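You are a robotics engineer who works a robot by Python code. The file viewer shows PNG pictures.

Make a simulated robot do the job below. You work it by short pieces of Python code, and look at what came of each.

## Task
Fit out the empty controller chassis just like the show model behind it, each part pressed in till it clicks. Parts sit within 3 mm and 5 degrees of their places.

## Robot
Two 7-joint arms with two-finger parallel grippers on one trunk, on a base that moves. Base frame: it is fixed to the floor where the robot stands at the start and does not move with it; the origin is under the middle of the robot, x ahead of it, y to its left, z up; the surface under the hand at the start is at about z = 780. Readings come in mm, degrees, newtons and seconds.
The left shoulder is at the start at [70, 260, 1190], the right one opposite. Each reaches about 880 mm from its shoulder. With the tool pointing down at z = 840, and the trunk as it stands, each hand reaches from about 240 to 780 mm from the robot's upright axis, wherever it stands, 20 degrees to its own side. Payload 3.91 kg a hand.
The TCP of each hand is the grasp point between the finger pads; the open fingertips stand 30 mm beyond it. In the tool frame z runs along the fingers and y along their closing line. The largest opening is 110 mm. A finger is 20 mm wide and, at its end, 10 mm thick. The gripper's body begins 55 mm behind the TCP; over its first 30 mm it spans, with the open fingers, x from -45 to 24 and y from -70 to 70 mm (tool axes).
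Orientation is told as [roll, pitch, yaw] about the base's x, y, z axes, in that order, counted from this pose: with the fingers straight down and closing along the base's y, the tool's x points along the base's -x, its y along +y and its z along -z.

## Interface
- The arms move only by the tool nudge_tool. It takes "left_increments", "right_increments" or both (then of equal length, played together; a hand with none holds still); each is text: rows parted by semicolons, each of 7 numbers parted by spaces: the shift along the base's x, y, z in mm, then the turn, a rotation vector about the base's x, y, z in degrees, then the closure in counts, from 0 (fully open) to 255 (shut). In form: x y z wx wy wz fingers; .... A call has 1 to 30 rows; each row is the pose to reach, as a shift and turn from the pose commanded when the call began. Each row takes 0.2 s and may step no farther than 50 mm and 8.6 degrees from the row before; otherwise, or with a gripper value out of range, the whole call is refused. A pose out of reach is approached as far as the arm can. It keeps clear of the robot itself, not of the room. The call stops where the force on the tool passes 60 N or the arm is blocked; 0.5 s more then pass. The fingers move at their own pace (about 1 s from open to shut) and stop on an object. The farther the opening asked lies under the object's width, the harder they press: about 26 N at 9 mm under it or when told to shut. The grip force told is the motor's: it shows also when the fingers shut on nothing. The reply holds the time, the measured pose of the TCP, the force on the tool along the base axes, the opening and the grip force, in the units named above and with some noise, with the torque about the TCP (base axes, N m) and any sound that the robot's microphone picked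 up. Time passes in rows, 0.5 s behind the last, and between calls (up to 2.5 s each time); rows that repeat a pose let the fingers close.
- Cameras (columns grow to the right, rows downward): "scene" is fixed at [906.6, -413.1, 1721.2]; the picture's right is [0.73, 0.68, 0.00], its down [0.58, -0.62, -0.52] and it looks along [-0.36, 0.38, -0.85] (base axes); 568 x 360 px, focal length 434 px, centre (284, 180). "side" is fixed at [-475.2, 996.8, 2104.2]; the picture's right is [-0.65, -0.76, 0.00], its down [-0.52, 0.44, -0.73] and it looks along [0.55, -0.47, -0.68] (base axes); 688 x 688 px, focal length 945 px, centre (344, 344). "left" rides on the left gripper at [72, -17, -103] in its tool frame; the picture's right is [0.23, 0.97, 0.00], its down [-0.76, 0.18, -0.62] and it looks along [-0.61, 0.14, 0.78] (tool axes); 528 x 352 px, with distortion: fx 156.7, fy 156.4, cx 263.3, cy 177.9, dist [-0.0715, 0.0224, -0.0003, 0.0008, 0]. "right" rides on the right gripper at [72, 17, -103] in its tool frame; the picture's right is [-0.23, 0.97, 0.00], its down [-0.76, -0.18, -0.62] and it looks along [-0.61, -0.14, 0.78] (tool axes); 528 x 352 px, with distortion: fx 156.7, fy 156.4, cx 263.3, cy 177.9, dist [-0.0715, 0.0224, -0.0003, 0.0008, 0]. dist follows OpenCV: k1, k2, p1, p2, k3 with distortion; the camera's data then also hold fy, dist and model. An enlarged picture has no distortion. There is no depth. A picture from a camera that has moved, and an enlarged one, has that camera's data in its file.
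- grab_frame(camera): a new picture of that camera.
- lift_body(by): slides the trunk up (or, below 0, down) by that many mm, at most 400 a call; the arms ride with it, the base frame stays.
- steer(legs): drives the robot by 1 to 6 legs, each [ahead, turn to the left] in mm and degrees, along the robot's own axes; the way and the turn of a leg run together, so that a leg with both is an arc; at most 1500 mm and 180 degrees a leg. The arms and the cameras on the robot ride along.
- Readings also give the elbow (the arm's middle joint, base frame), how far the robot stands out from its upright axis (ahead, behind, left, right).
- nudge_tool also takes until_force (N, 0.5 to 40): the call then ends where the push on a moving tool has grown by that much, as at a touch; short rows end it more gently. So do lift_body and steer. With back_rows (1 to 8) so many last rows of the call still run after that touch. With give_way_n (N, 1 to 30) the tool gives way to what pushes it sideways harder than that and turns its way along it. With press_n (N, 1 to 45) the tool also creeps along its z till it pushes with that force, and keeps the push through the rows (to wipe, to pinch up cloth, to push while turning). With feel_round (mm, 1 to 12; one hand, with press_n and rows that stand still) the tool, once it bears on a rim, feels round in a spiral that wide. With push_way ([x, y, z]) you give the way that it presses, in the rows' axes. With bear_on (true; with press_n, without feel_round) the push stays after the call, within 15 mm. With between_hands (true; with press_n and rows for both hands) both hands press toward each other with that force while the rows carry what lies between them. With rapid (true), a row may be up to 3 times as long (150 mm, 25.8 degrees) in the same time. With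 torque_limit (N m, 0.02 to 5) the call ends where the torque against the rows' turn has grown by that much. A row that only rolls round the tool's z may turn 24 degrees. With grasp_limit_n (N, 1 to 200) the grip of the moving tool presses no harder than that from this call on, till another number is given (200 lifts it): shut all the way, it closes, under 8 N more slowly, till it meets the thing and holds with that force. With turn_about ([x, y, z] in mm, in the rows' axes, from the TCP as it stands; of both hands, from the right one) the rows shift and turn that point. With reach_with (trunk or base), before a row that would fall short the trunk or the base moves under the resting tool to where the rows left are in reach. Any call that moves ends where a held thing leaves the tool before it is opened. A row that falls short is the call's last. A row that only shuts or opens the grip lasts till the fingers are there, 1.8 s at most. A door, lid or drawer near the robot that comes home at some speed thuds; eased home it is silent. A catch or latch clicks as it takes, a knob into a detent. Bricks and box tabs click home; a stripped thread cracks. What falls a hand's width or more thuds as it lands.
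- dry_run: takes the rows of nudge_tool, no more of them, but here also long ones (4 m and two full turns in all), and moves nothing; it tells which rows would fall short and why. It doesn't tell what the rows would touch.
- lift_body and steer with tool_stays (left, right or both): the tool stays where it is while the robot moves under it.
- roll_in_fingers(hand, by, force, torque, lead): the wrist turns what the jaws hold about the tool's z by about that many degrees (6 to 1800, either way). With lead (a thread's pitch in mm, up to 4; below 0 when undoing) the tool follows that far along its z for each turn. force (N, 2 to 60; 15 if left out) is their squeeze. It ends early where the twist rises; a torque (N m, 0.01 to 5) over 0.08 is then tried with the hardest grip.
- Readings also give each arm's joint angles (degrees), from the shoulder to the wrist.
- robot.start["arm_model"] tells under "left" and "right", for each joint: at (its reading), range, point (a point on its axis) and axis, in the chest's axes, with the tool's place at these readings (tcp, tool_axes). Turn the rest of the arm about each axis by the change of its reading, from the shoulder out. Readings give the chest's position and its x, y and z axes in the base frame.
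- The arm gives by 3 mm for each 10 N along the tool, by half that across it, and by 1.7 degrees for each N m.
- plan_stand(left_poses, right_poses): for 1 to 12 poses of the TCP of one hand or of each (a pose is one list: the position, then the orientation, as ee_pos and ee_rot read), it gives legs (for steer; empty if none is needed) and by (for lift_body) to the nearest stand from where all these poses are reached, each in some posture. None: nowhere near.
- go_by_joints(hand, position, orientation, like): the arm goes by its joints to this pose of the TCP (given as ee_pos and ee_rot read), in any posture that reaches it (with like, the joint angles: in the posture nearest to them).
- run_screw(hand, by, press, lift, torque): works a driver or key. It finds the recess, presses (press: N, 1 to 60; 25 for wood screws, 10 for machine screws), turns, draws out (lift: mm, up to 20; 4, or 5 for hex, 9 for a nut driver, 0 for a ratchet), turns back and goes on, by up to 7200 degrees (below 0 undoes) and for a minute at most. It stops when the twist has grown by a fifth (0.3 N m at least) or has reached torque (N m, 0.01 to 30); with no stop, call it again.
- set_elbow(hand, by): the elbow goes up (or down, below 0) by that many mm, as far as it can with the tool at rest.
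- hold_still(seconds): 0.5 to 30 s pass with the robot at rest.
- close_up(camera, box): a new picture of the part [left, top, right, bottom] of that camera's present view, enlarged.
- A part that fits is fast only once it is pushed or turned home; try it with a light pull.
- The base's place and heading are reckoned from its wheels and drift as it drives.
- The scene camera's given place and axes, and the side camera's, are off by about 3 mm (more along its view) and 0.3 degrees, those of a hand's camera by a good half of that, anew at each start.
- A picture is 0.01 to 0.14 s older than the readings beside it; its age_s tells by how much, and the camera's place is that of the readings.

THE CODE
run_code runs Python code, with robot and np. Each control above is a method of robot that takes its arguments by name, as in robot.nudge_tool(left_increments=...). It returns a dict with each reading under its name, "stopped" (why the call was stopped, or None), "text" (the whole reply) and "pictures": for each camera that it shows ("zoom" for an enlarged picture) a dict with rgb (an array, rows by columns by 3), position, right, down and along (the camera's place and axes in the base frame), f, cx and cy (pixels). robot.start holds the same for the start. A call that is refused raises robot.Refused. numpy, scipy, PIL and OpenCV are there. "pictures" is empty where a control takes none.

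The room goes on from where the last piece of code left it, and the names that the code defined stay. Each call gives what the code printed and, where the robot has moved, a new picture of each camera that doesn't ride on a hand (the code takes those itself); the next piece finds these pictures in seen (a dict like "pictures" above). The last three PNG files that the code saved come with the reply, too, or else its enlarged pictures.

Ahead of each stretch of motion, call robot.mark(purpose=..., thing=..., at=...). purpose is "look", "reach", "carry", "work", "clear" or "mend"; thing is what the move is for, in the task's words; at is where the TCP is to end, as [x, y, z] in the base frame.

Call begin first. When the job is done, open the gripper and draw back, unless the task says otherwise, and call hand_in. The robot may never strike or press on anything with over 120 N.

Request:
begin()

```text
The code runs in /workdir/runs/start0.
time_s: 0.0
left_ee_pos: [584.6, 198.2, 1067.9]
left_ee_rot: [0.0, 0.0, 0.1]
left_ft_force: [-0.1, -0.1, 0.5]
left_moment: [0.03, 0.02, 0.01]
left_width: 110.0
left_finger_force: 0.1
left_joint angles: [115.6, 19.7, -109.3, 81.8, -83.6, 25.2, 149.4]
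left_elbow: [404.1, 358.9, 1339.7]
right_ee_pos: [572.7, -313.7, 1014.4]
right_ee_rot: [0.0, 0.1, 0.0]
right_ft_force: [0.1, -0.5, -0.8]
right_moment: [0.01, 0.0, 0.03]
right_width: 110.1
right_finger_force: 0.1
right_joint angles: [110.5, 34.9, -109.3, 87.2, -83.6, 17.0, 140.5]
right_elbow: [378.2, -452.7, 1294.9]
trunk travel left (down, up): [-700.0, 240.0]
robot x, y, heading: [-3.6, -0.3, -0.1]
stands out: [637.0, 284.0, 439.0, 532.0]
chest position: [0.7, -0.2, 1189.6]
chest axes: [[1.0, 0.0, -0.0002], [0.0, 1.0, 0.0001], [0.0002, -0.0001, 1.0]]
at 0 s; pictures: scene, side
```

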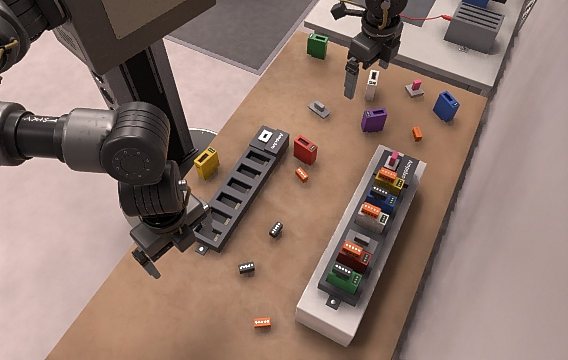

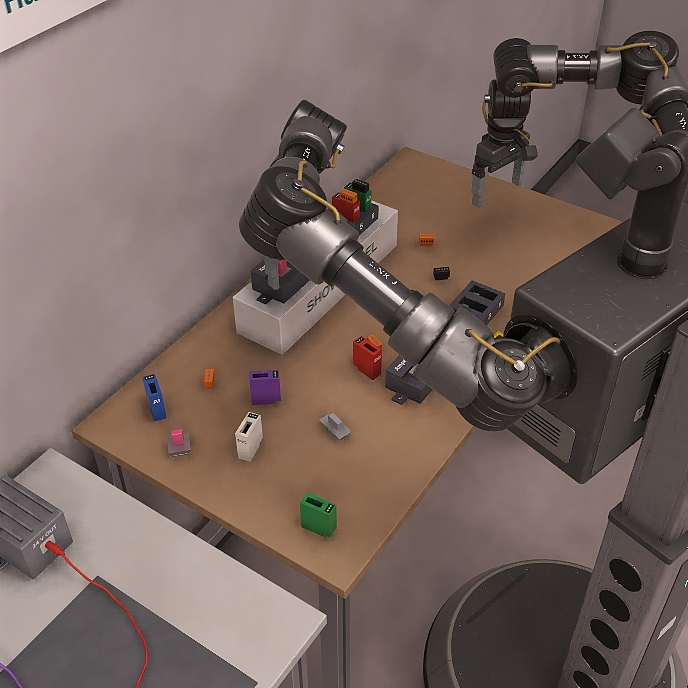

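```python
from PIL import Image
import cv2, os
print(robot.start.keys())
print(robot.start['arm_model'])
def save(p,name,scale=1):
    im=Image.fromarray(p['rgb'])
    if scale!=1: im=im.resize((int(im.width*scale),int(im.height*scale)),Image.LANCZOS)
    im.save(name)
def zoom(cam,box,name=None):
    r=robot.close_up(camera=cam,box=box)
    p=r['pictures']['zoom']
    if name: save(p,name)
    return p
z1=zoom('scene',[300,130,450,330],'a.png')
z2=zoom('scene',[180,110,330,270],'b.png')
z3=zoom('scene',[290,20,480,160],'c.png')
for k,v in z1.items(): print(k, v if k!='rgb' else v.shape)
```

```text
dict_keys(['stopped', 'text', 'time_s', 'left_ee_pos', 'left_ee_rot', 'left_ft_force', 'left_moment', 'left_width', 'left_finger_force', 'left_joint angles', 'left_elbow', 'right_ee_pos', 'right_ee_rot', 'right_ft_force', 'right_moment', 'right_width', 'right_finger_force', 'right_joint angles', 'right_elbow', 'trunk travel left (down, up)', 'robot x, y, heading', 'stands out', 'chest position', 'chest axes', 'pictures', 'arm_model'])
{'left': {'at': [115.63, 19.71, -109.26, 81.8, -83.65, 25.2, 149.41], 'range': [[-66.0, 170.0], [-23.0, 147.0], [-147.0, 147.0], [2.0, 144.0], [-84.0, 84.0], [-115.0, 115.0], [-172.0, 172.0]], 'point': [[69.7, 187.9, 0.1], [69.7, 260.2, 0.1], [166.1, 298.5, 46.3], [404.2, 360.3, 149.3], [555.2, 181.6, 139.3], [583.6, 198.4, 69.1], [583.6, 198.4, 14.1]], 'axis': [[0.0, -1.0, 0.0001], [-0.4327, 0.0001, 0.9015], [-0.8487, -0.3372, -0.4073], [0.3082, 0.3105, -0.8992], [-0.7788, -0.4605, -0.4259], [-0.5089, 0.8608, -0.0002], [-0.0003, 0.0001, 1.0]], 'slides': [False, False, False, False, False, False, False], 'tcp': [583.7, 198.3, -120.9], 'tool_axes': [[-1.0, 0.0, -0.0003], [0.0, 1.0, -0.0001], [0.0003, -0.0001, -1.0]]}, 'right': {'at': [110.46, 34.86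, -109.26, 87.2, -83.65, 17.01, 140.48], 'range': [[-66.0, 170.0], [-23.0, 147.0], [-147.0, 147.0], [2.0, 144.0], [-84.0, 84.0], [-115.0, 115.0], [-172.0, 172.0]], 'point': [[69.7, -187.7, 0.1], [69.7, -260.1, 0.1], [157.0, -325.0, 32.7], [379.9, -452.4, 105.0], [555.4, -298.2, 89.4], [572.8, -312.6, 15.2], [572.8, -312.6, -39.8]], 'axis': [[0.0, -1.0, 0.0001], [0.3497, -0.0001, -0.9369], [0.7687, -0.5716, 0.287], [-0.1535, 0.2707, 0.9504], [0.7375, -0.6087, 0.2925], [0.6366, 0.7712, -0.0004], [-0.0003, -0.0003, -1.0]], 'slides': [False, False, False, False, False, False, False], 'tcp': [572.8, -312.7, -174.8], 'tool_axes': [[-1.0, 0.0003, 0.0003], [0.0003, 1.0, -0.0003], [-0.0003, -0.0003, -1.0]]}}
position [ 906.6 -413.1 1721.2]
right [0.7325 0.6807 0.    ]
down [ 0.5806 -0.6248 -0.5221]
along [-0.3554  0.3825 -0.8529]
f 780.4
cx 120.2
cy 90.0
age_s 0.02
rgb (360, 568, 3)
at 0 s; pictures: a.png, b.png, c.png
```

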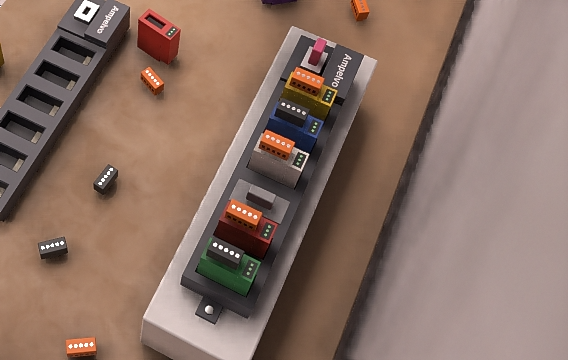

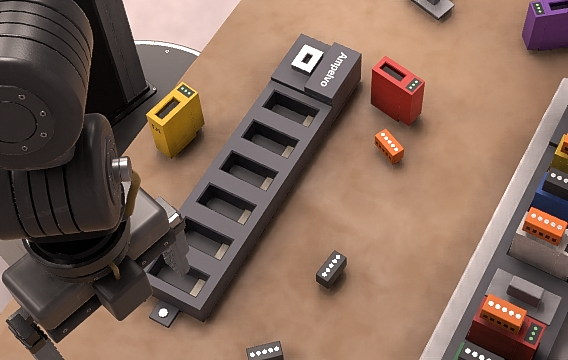

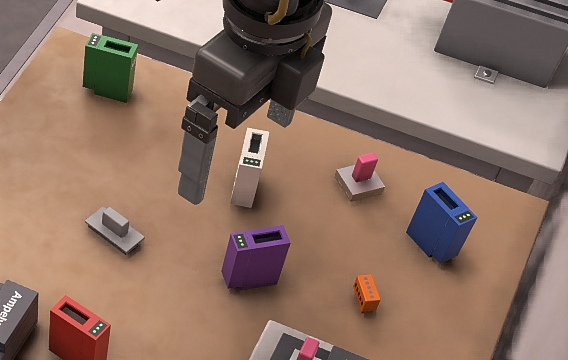

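```python
z1=zoom('scene',[345,140,440,200]);save(z1,'a.png',2)
z2=zoom('scene',[330,185,425,245]);save(z2,'b.png',2)
z3=zoom('scene',[305,235,410,315]);save(z3,'c.png',2)
for z in (z1,z2,z3): print(z['f'],z['cx'],z['cy'])
```

```text
2592.2 -364.7 239.8
2592.2 -275.0 -29.3
1951.0 -46.8 -247.5
at 0 s; pictures: a.png, b.png, c.png
```

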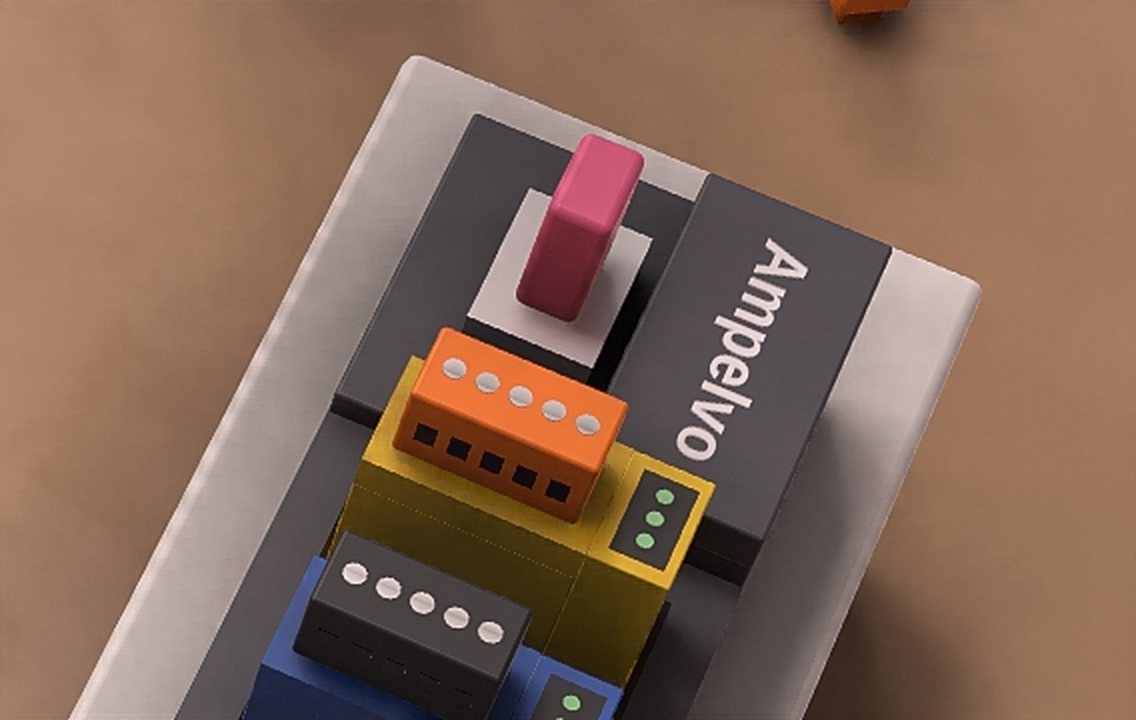

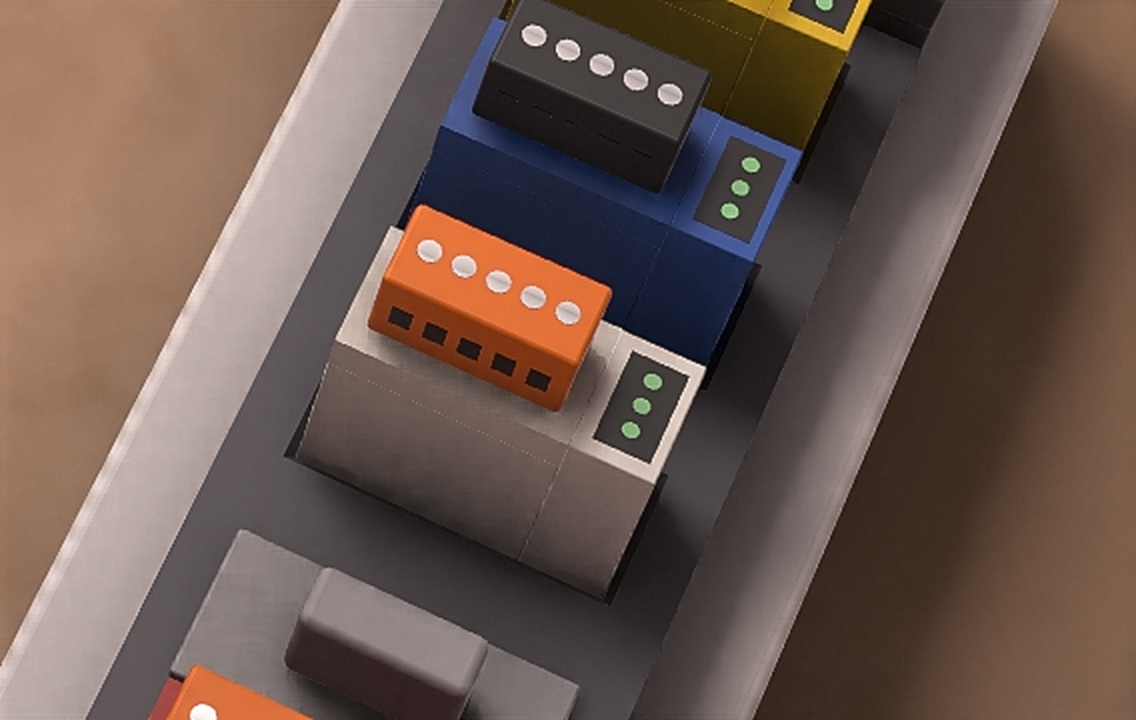

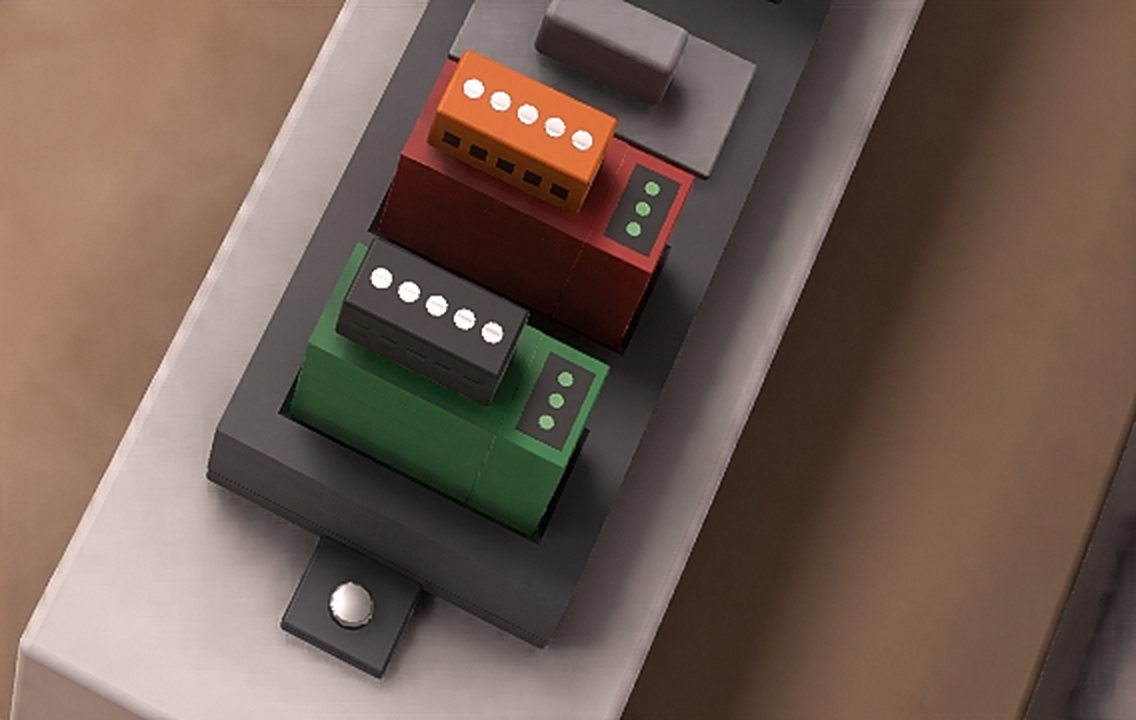

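```python
Z={}
def zz(key,cam,c,w,name=None,scale=2):
    if cam=='scene': h=w*360/568
    elif cam=='side': h=w
    else: h=w*352/528
    p=zoom(cam,[c[0]-w/2,c[1]-h/2,c[0]+w/2,c[1]+h/2])
    Z[key]=p
    if name: save(p,name,scale)
    print(key,p['rgb'].shape,p['f'],p['cx'],p['cy'])
    return p
Z['m1'],Z['m2'],Z['m3']=z1,z2,z3
zz('c1','scene',(282,152),94,'a.png')
zz('c2','scene',(235,178),94,'b.png')
zz('c3','scene',(235,226),94,'c.png')
```

```text
c1 (360, 568, 3) 2618.8 296.1 349.1
c2 (360, 568, 3) 2618.8 580.0 192.1
c3 (360, 568, 3) 2618.8 580.0 -97.9
at 0 s; pictures: a.png, b.png, c.png
```

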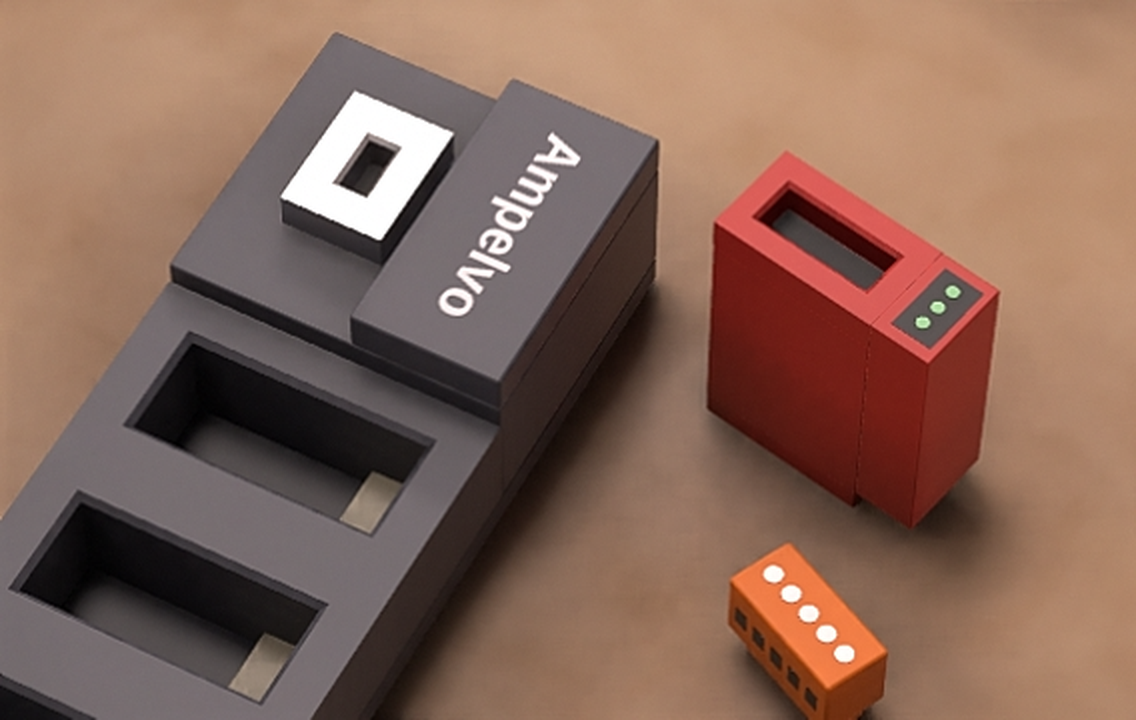

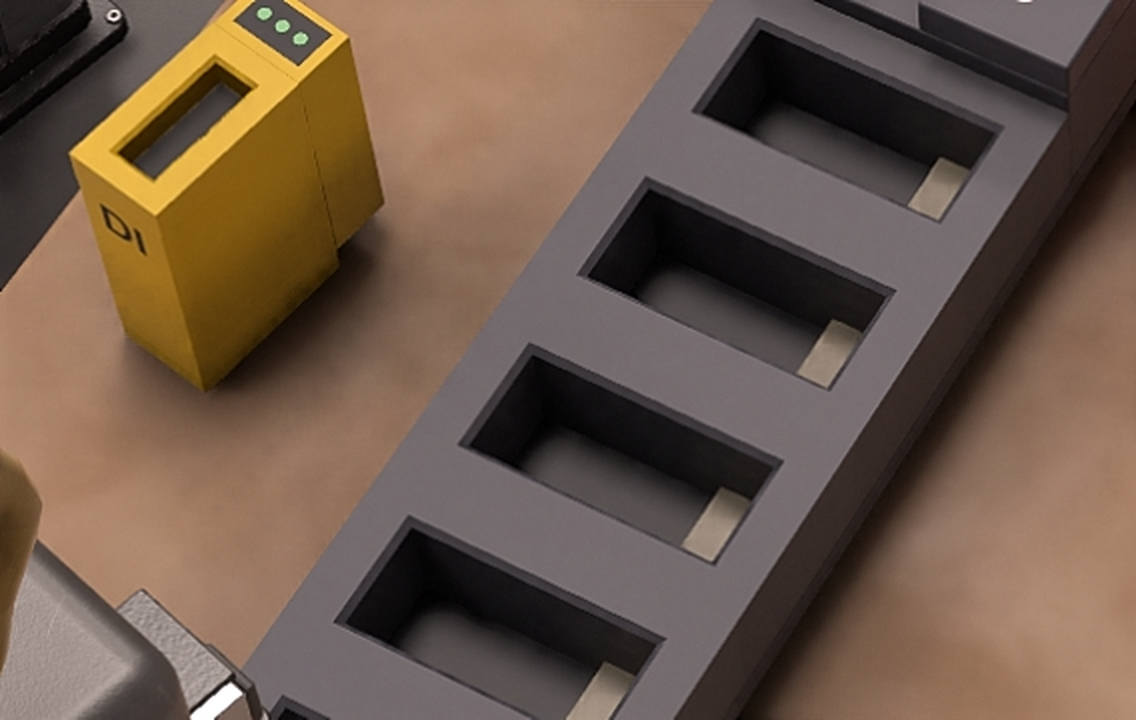

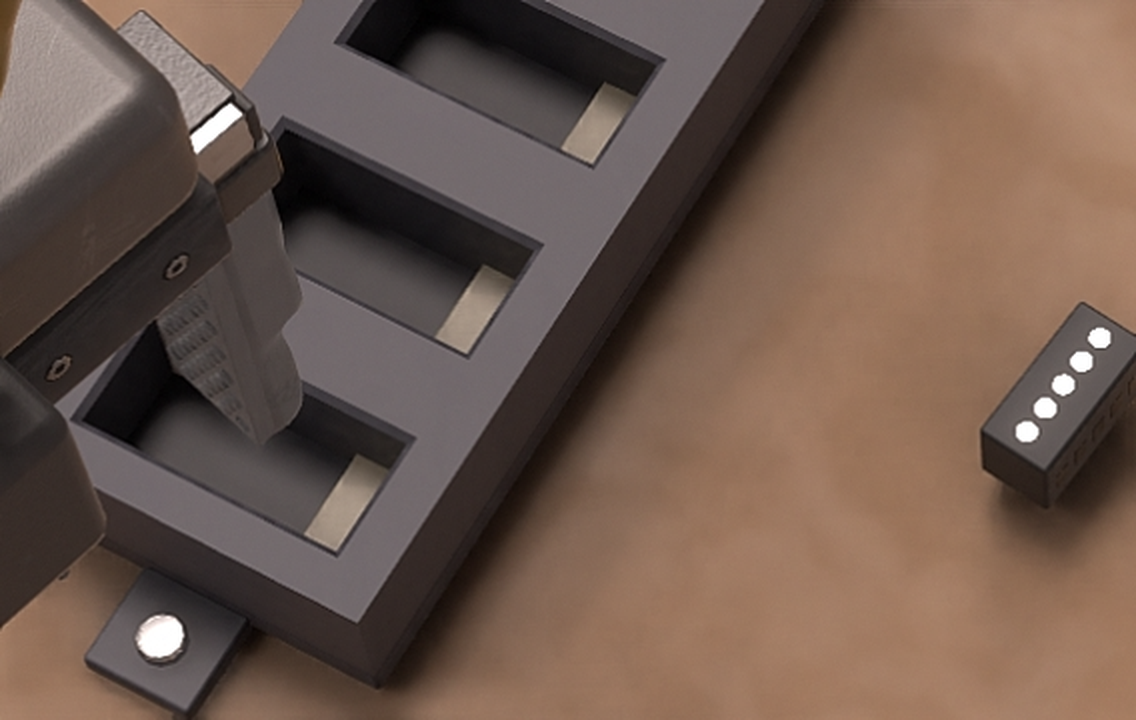

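```python
zz('p1','scene',(337,105),94,'a.png')
zz('p2','scene',(425,110),100,'b.png')
zz('p3','scene',(255,297),110,'c.png')
```

```text
p1 (360, 568, 3) 2618.8 -36.1 633.0
p2 (360, 568, 3) 2461.8 -516.6 577.5
p3 (360, 568, 3) 2236.1 433.6 -423.4
at 0 s; pictures: a.png, b.png, c.png
```

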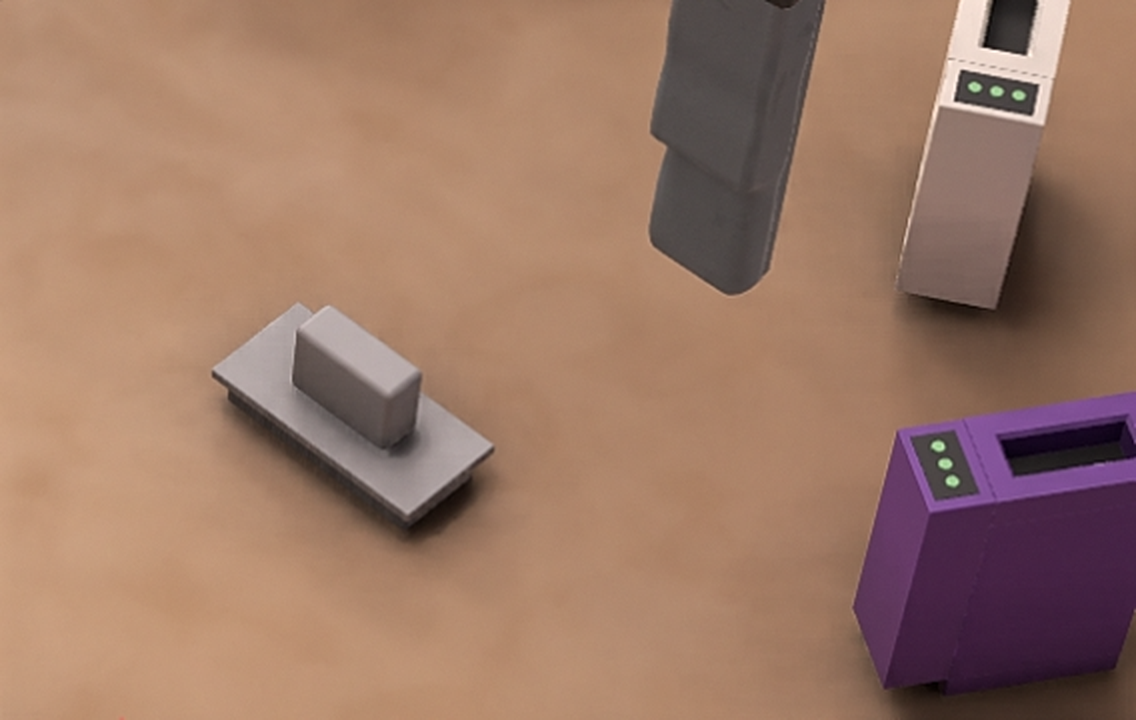

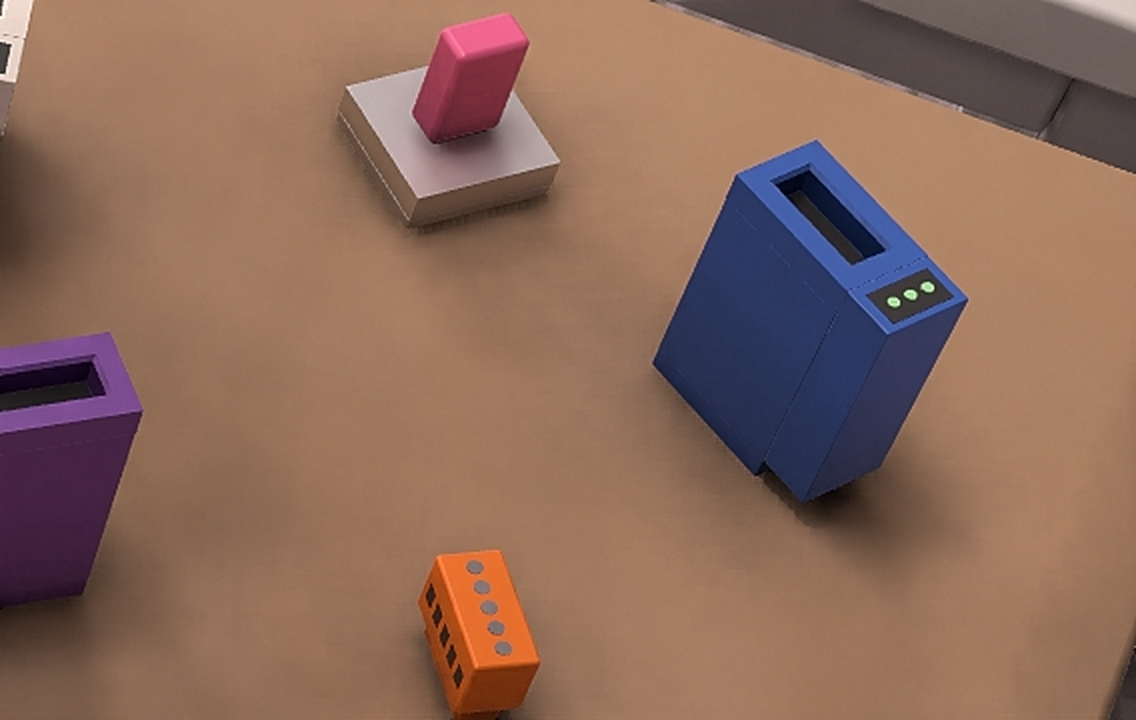

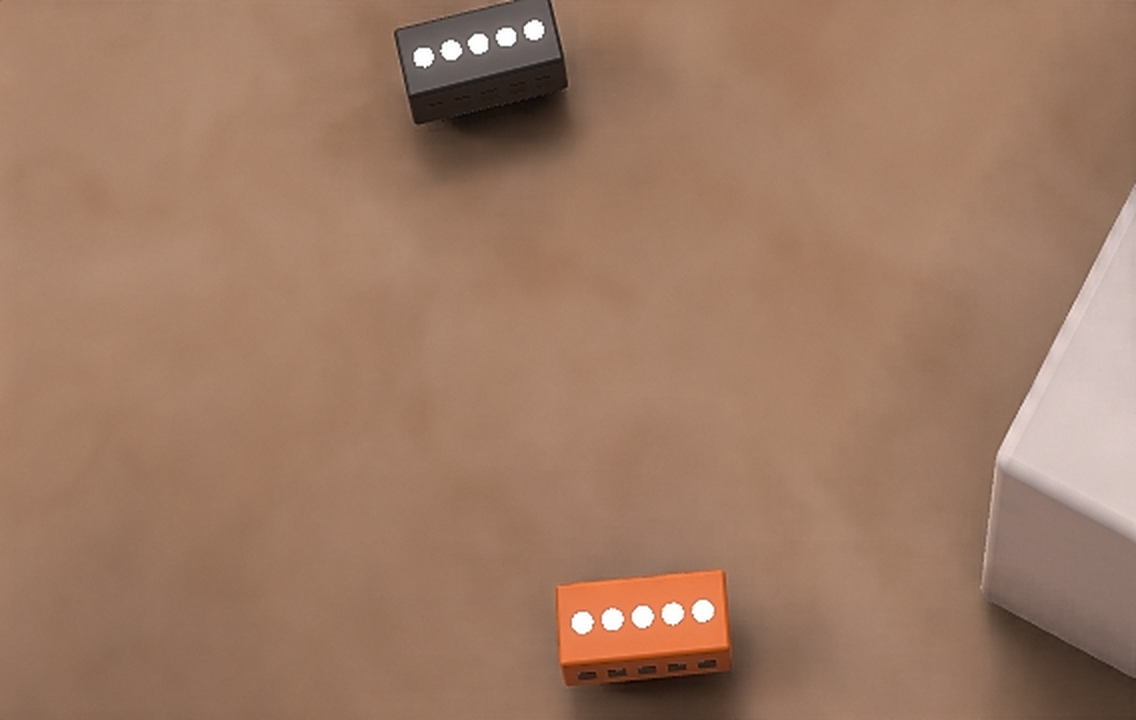

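```python
zz('s1','side',(190,415),120,'a.png',1.5)
zz('s2','side',(295,420),135,'b.png',1.5)
zz('s3','side',(390,365),115,'c.png',1.5)
```

```text
s1 (688, 688, 3) 5418.8 1226.9 -63.1
s2 (688, 688, 3) 4816.7 593.7 -43.3
s3 (688, 688, 3) 5654.4 68.8 218.4
at 0 s; pictures: a.png, b.png, c.png
```

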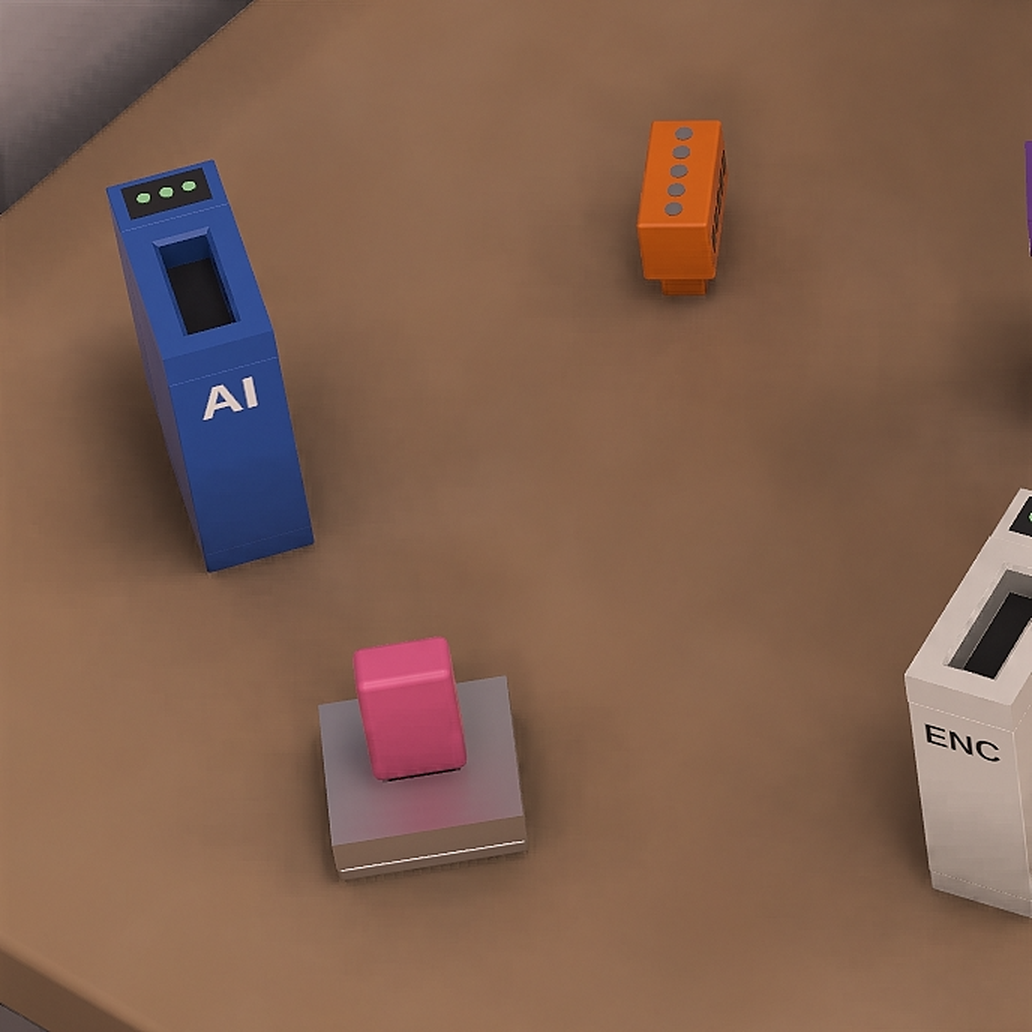

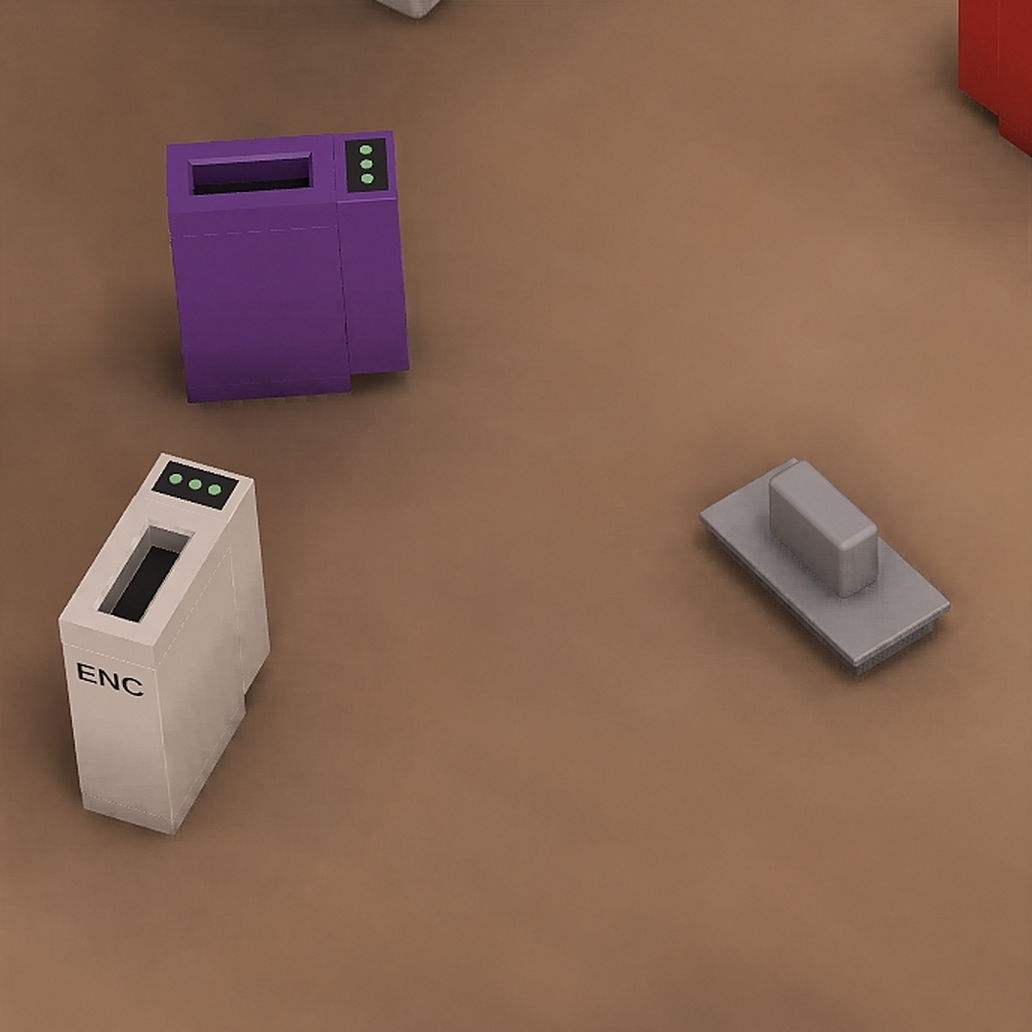

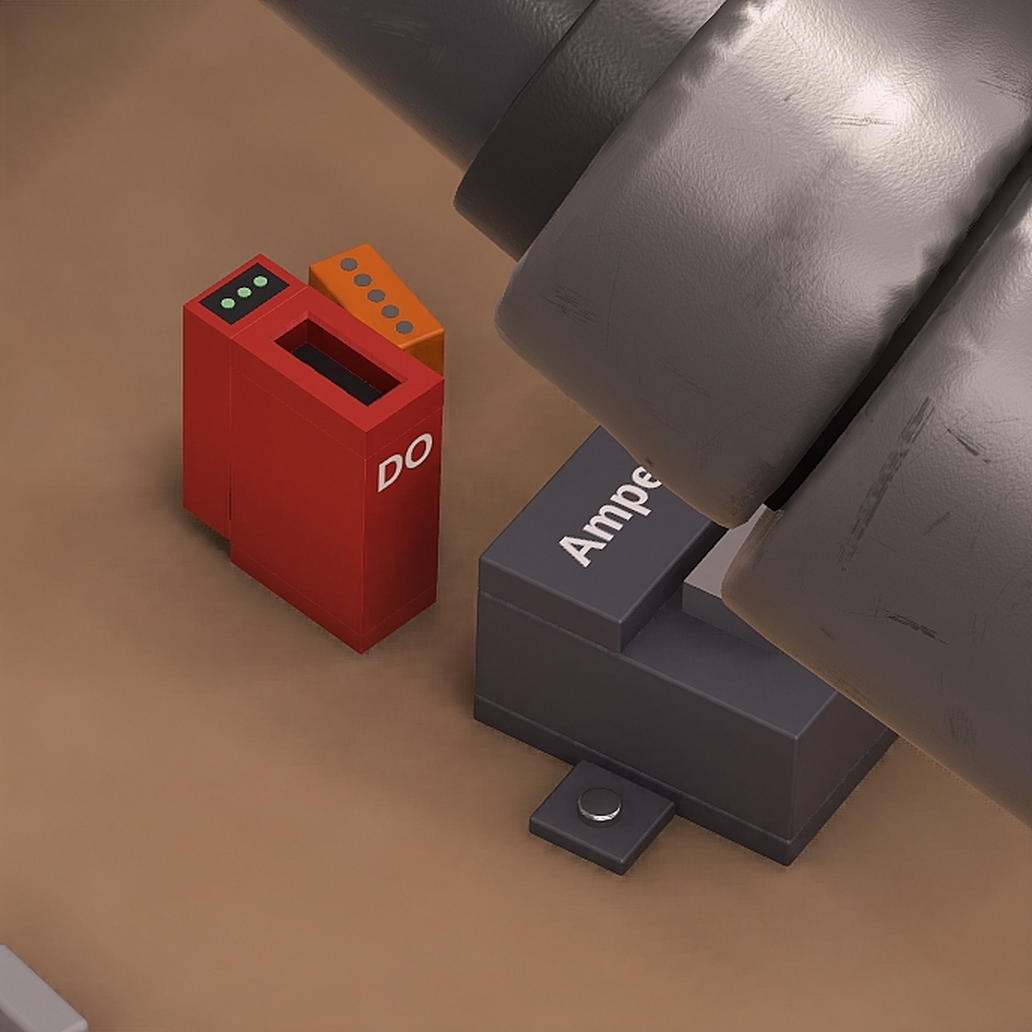

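```python
def grab(cam,name=None,scale=2):
    r=robot.grab_frame(camera=cam)
    p=r['pictures'][cam]
    if name: save(p,name,scale)
    return p
L0=grab('left','a.png');R0=grab('right','b.png')
for p in (L0,R0):
    print({k:v for k,v in p.items() if k!='rgb'})
zz('s4','side',(455,275),120,'c.png',1.5)
```

```text
{'position': array([ 512.1,  183.4, 1172.1]), 'right': array([-0.2281,  0.9736, -0.001 ]), 'down': array([0.7621, 0.1792, 0.6222]), 'along': array([ 0.606 ,  0.1411, -0.7828]), 'f': 156.7, 'cx': 263.3, 'cy': 177.9, 'fy': 156.4, 'dist': array([-0.0715,  0.0224, -0.0003,  0.0008,  0.    ]), 'model': 'radial', 'age_s': 0.053}
{'position': array([ 501. , -295.1, 1118.6]), 'right': array([ 0.2264,  0.9741, -0.0018]), 'down': array([ 0.7618, -0.1759,  0.6234]), 'along': array([ 0.6069, -0.1425, -0.7819]), 'f': 156.7, 'cx': 263.3, 'cy': 177.9, 'fy': 156.4, 'dist': array([-0.0715,  0.0224, -0.0003,  0.0008,  0.    ]), 'model': 'radial', 'age_s': 0.049}
s4 (688, 688, 3) 5418.8 -292.4 739.6
at 0 s; pictures: a.png, b.png, c.png
```

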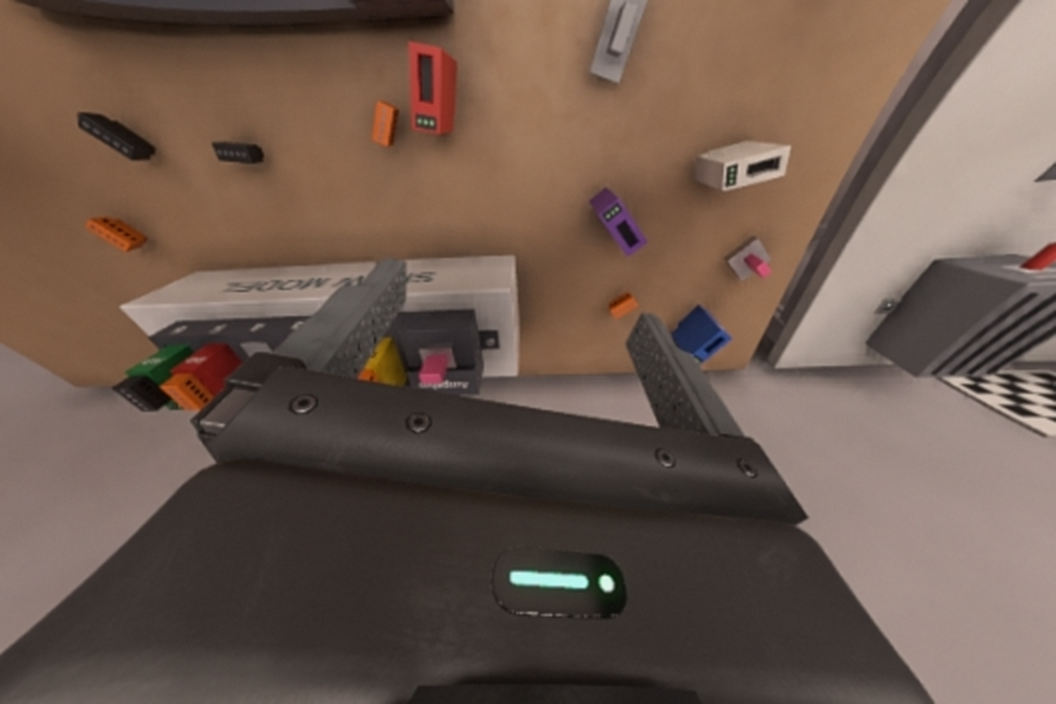

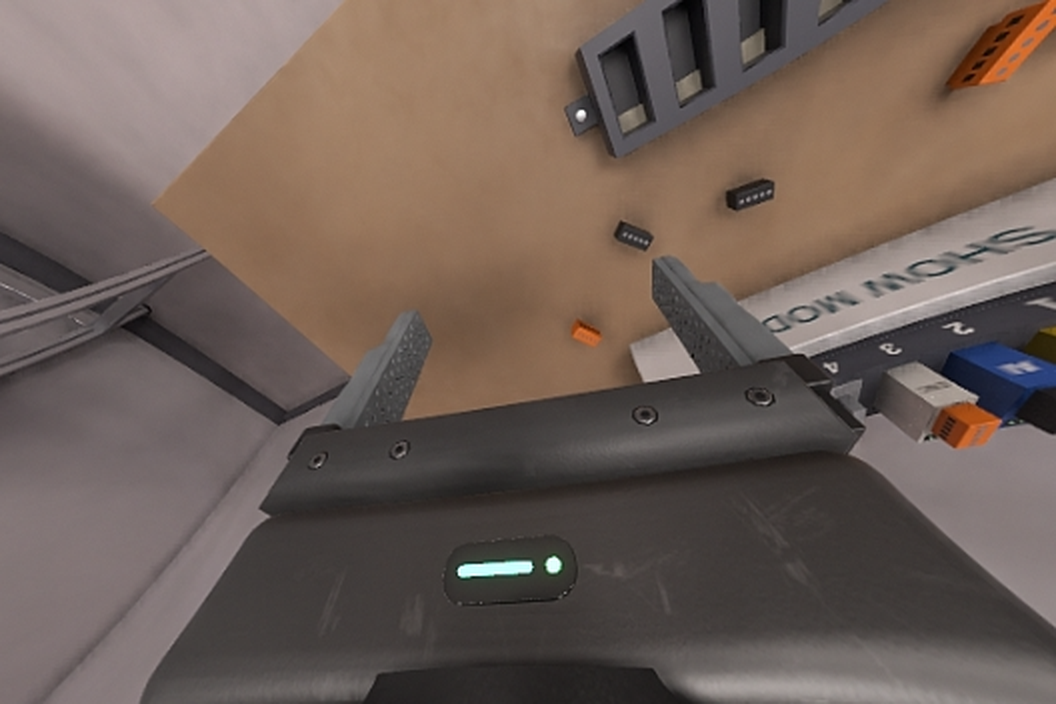

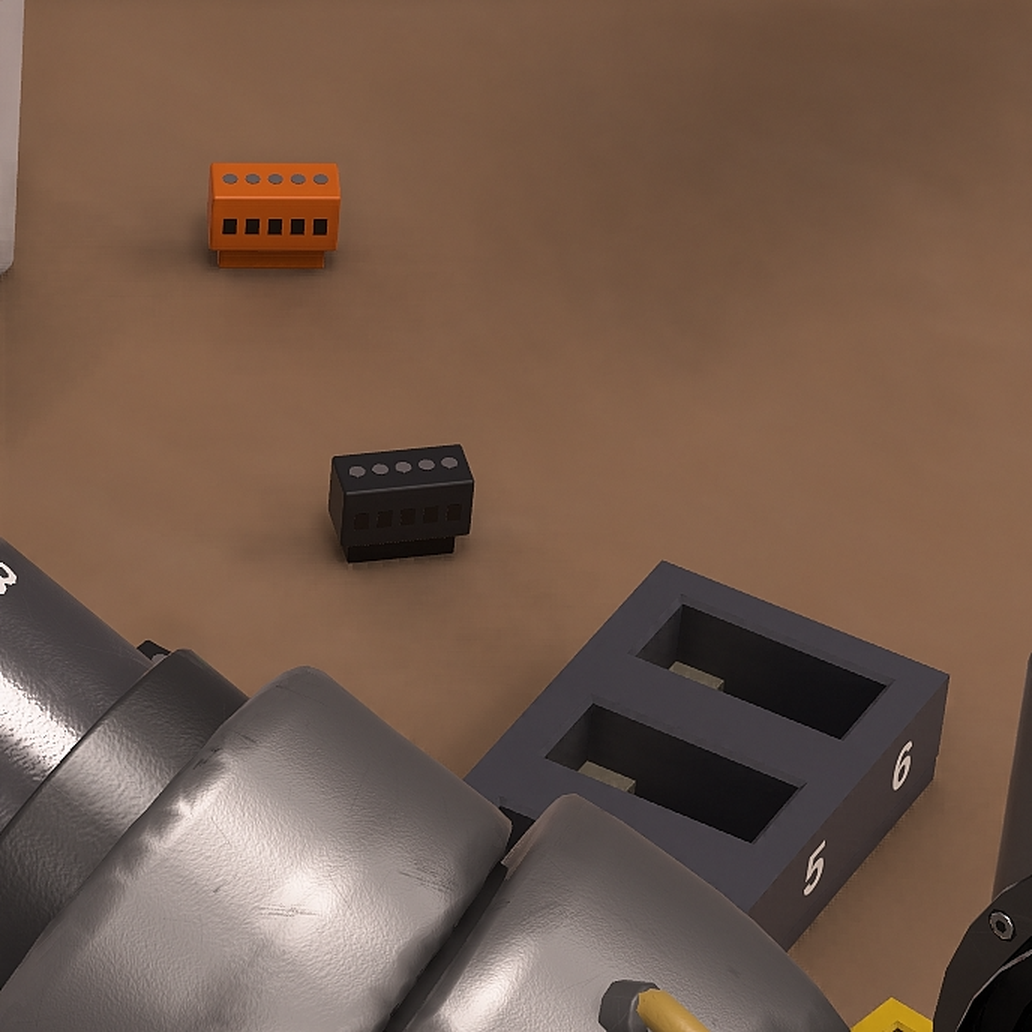

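```python
S0=robot.start['pictures']['scene'];D0=robot.start['pictures']['side']
for p in (S0,D0): print({k:v for k,v in p.items() if k!='rgb'})
zz('p4','scene',(330,48),94,'a.png')
zz('p5','scene',(385,95),94,'b.png')
zz('s5','side',(325,540),120,'c.png',1.5)
```

```text
{'position': array([ 906.6, -413.1, 1721.2]), 'right': array([0.7325, 0.6807, 0.    ]), 'down': array([ 0.5806, -0.6248, -0.5221]), 'along': array([-0.3554,  0.3825, -0.8529]), 'f': 433.6, 'cx': 284.0, 'cy': 180.0, 'age_s': 0.02}
{'position': array([-475.2,  996.8, 2104.2]), 'right': array([-0.6501, -0.7598,  0.    ]), 'down': array([-0.5195,  0.4445, -0.7297]), 'along': array([ 0.5545, -0.4744, -0.6837]), 'f': 945.1, 'cx': 344.0, 'cy': 344.0, 'age_s': 0.03}
p4 (360, 568, 3) 2618.8 6.1 977.3
p5 (360, 568, 3) 2618.8 -326.1 693.4
s5 (688, 688, 3) 5418.8 452.9 -779.7
at 0 s; pictures: a.png, b.png, c.png
```

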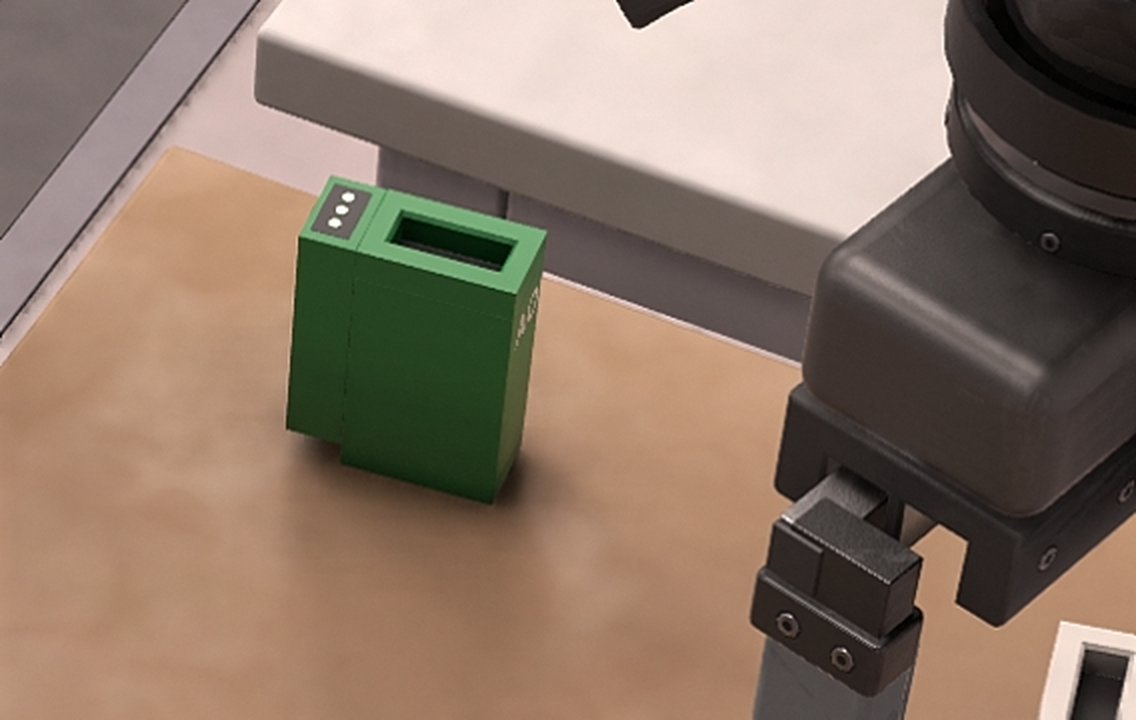

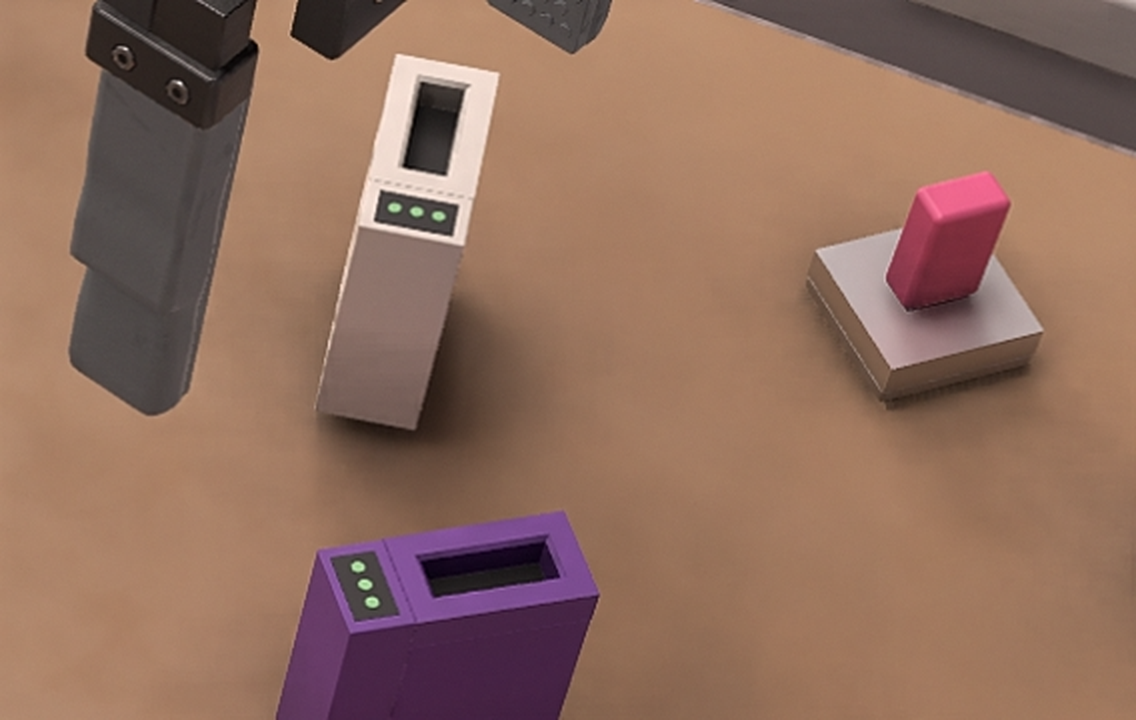

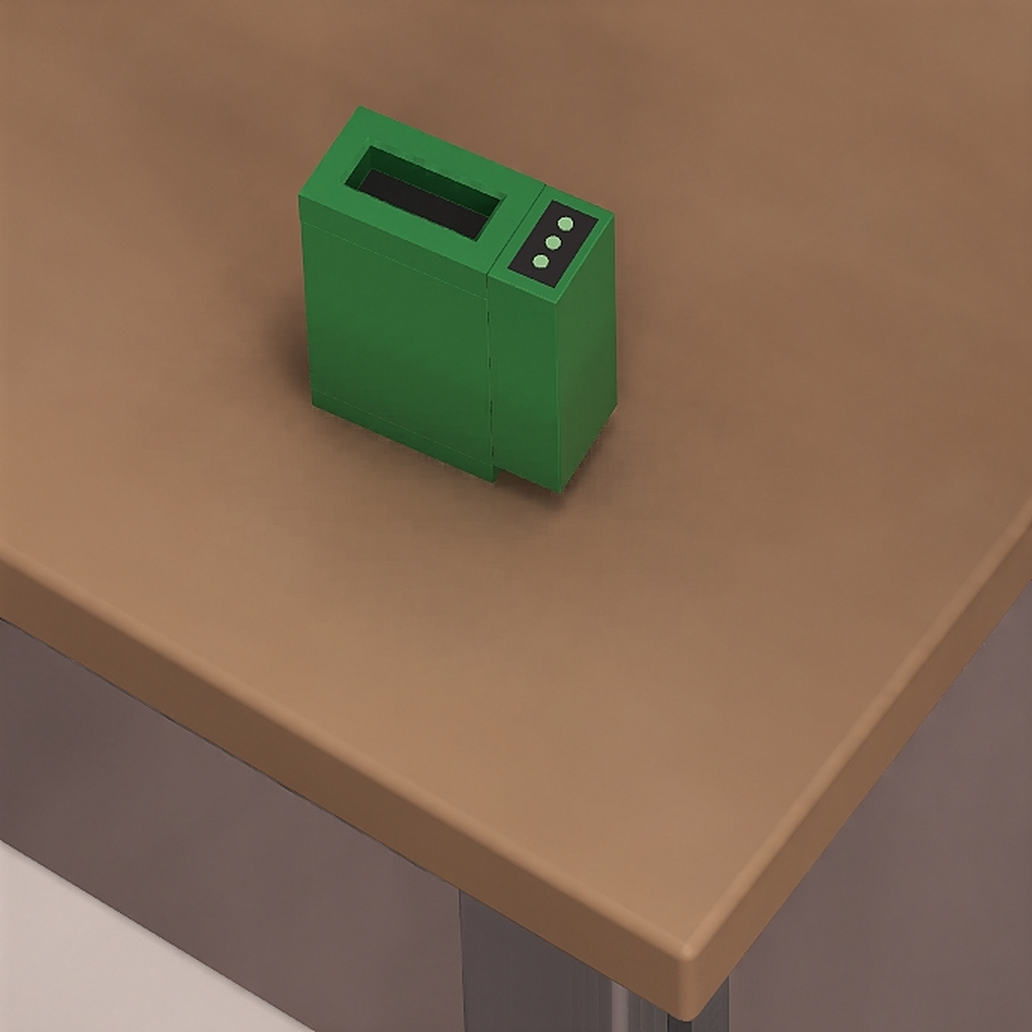

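```python
zz('r1','right',(335,45),120,'a.png')
zz('r2','right',(470,190),116,'b.png')
zz('l1','left',(110,175),130,'c.png')
for k in ('r1','r2','l1'): print({kk:v for kk,v in Z[k].items() if kk!='rgb'})
```

```text
r1 (354, 528, 3) 629.9 -39.8 737.2
r2 (354, 528, 3) 678.9 -655.1 121.2
l1 (354, 528, 3) 589.9 868.0 188.2
{'position': array([ 501. , -295.1, 1118.6]), 'right': array([ 0.2264,  0.9741, -0.0018]), 'down': array([ 0.7618, -0.1759,  0.6234]), 'along': array([ 0.6069, -0.1425, -0.7819]), 'f': 629.9, 'cx': -39.8, 'cy': 737.2, 'age_s': 0.049}
{'position': array([ 501. , -295.1, 1118.6]), 'right': array([ 0.2264,  0.9741, -0.0018]), 'down': array([ 0.7618, -0.1759,  0.6234]), 'along': array([ 0.6069, -0.1425, -0.7819]), 'f': 678.9, 'cx': -655.1, 'cy': 121.2, 'age_s': 0.049}
{'position': array([ 512.1,  183.4, 1172.1]), 'right': array([-0.2281,  0.9736, -0.001 ]), 'down': array([0.7621, 0.1792, 0.6222]), 'along': array([ 0.606 ,  0.1411, -0.7828]), 'f': 589.9, 'cx': 868.0, 'cy': 188.2, 'age_s': 0.053}
at 0 s; pictures: a.png, b.png, c.png
```

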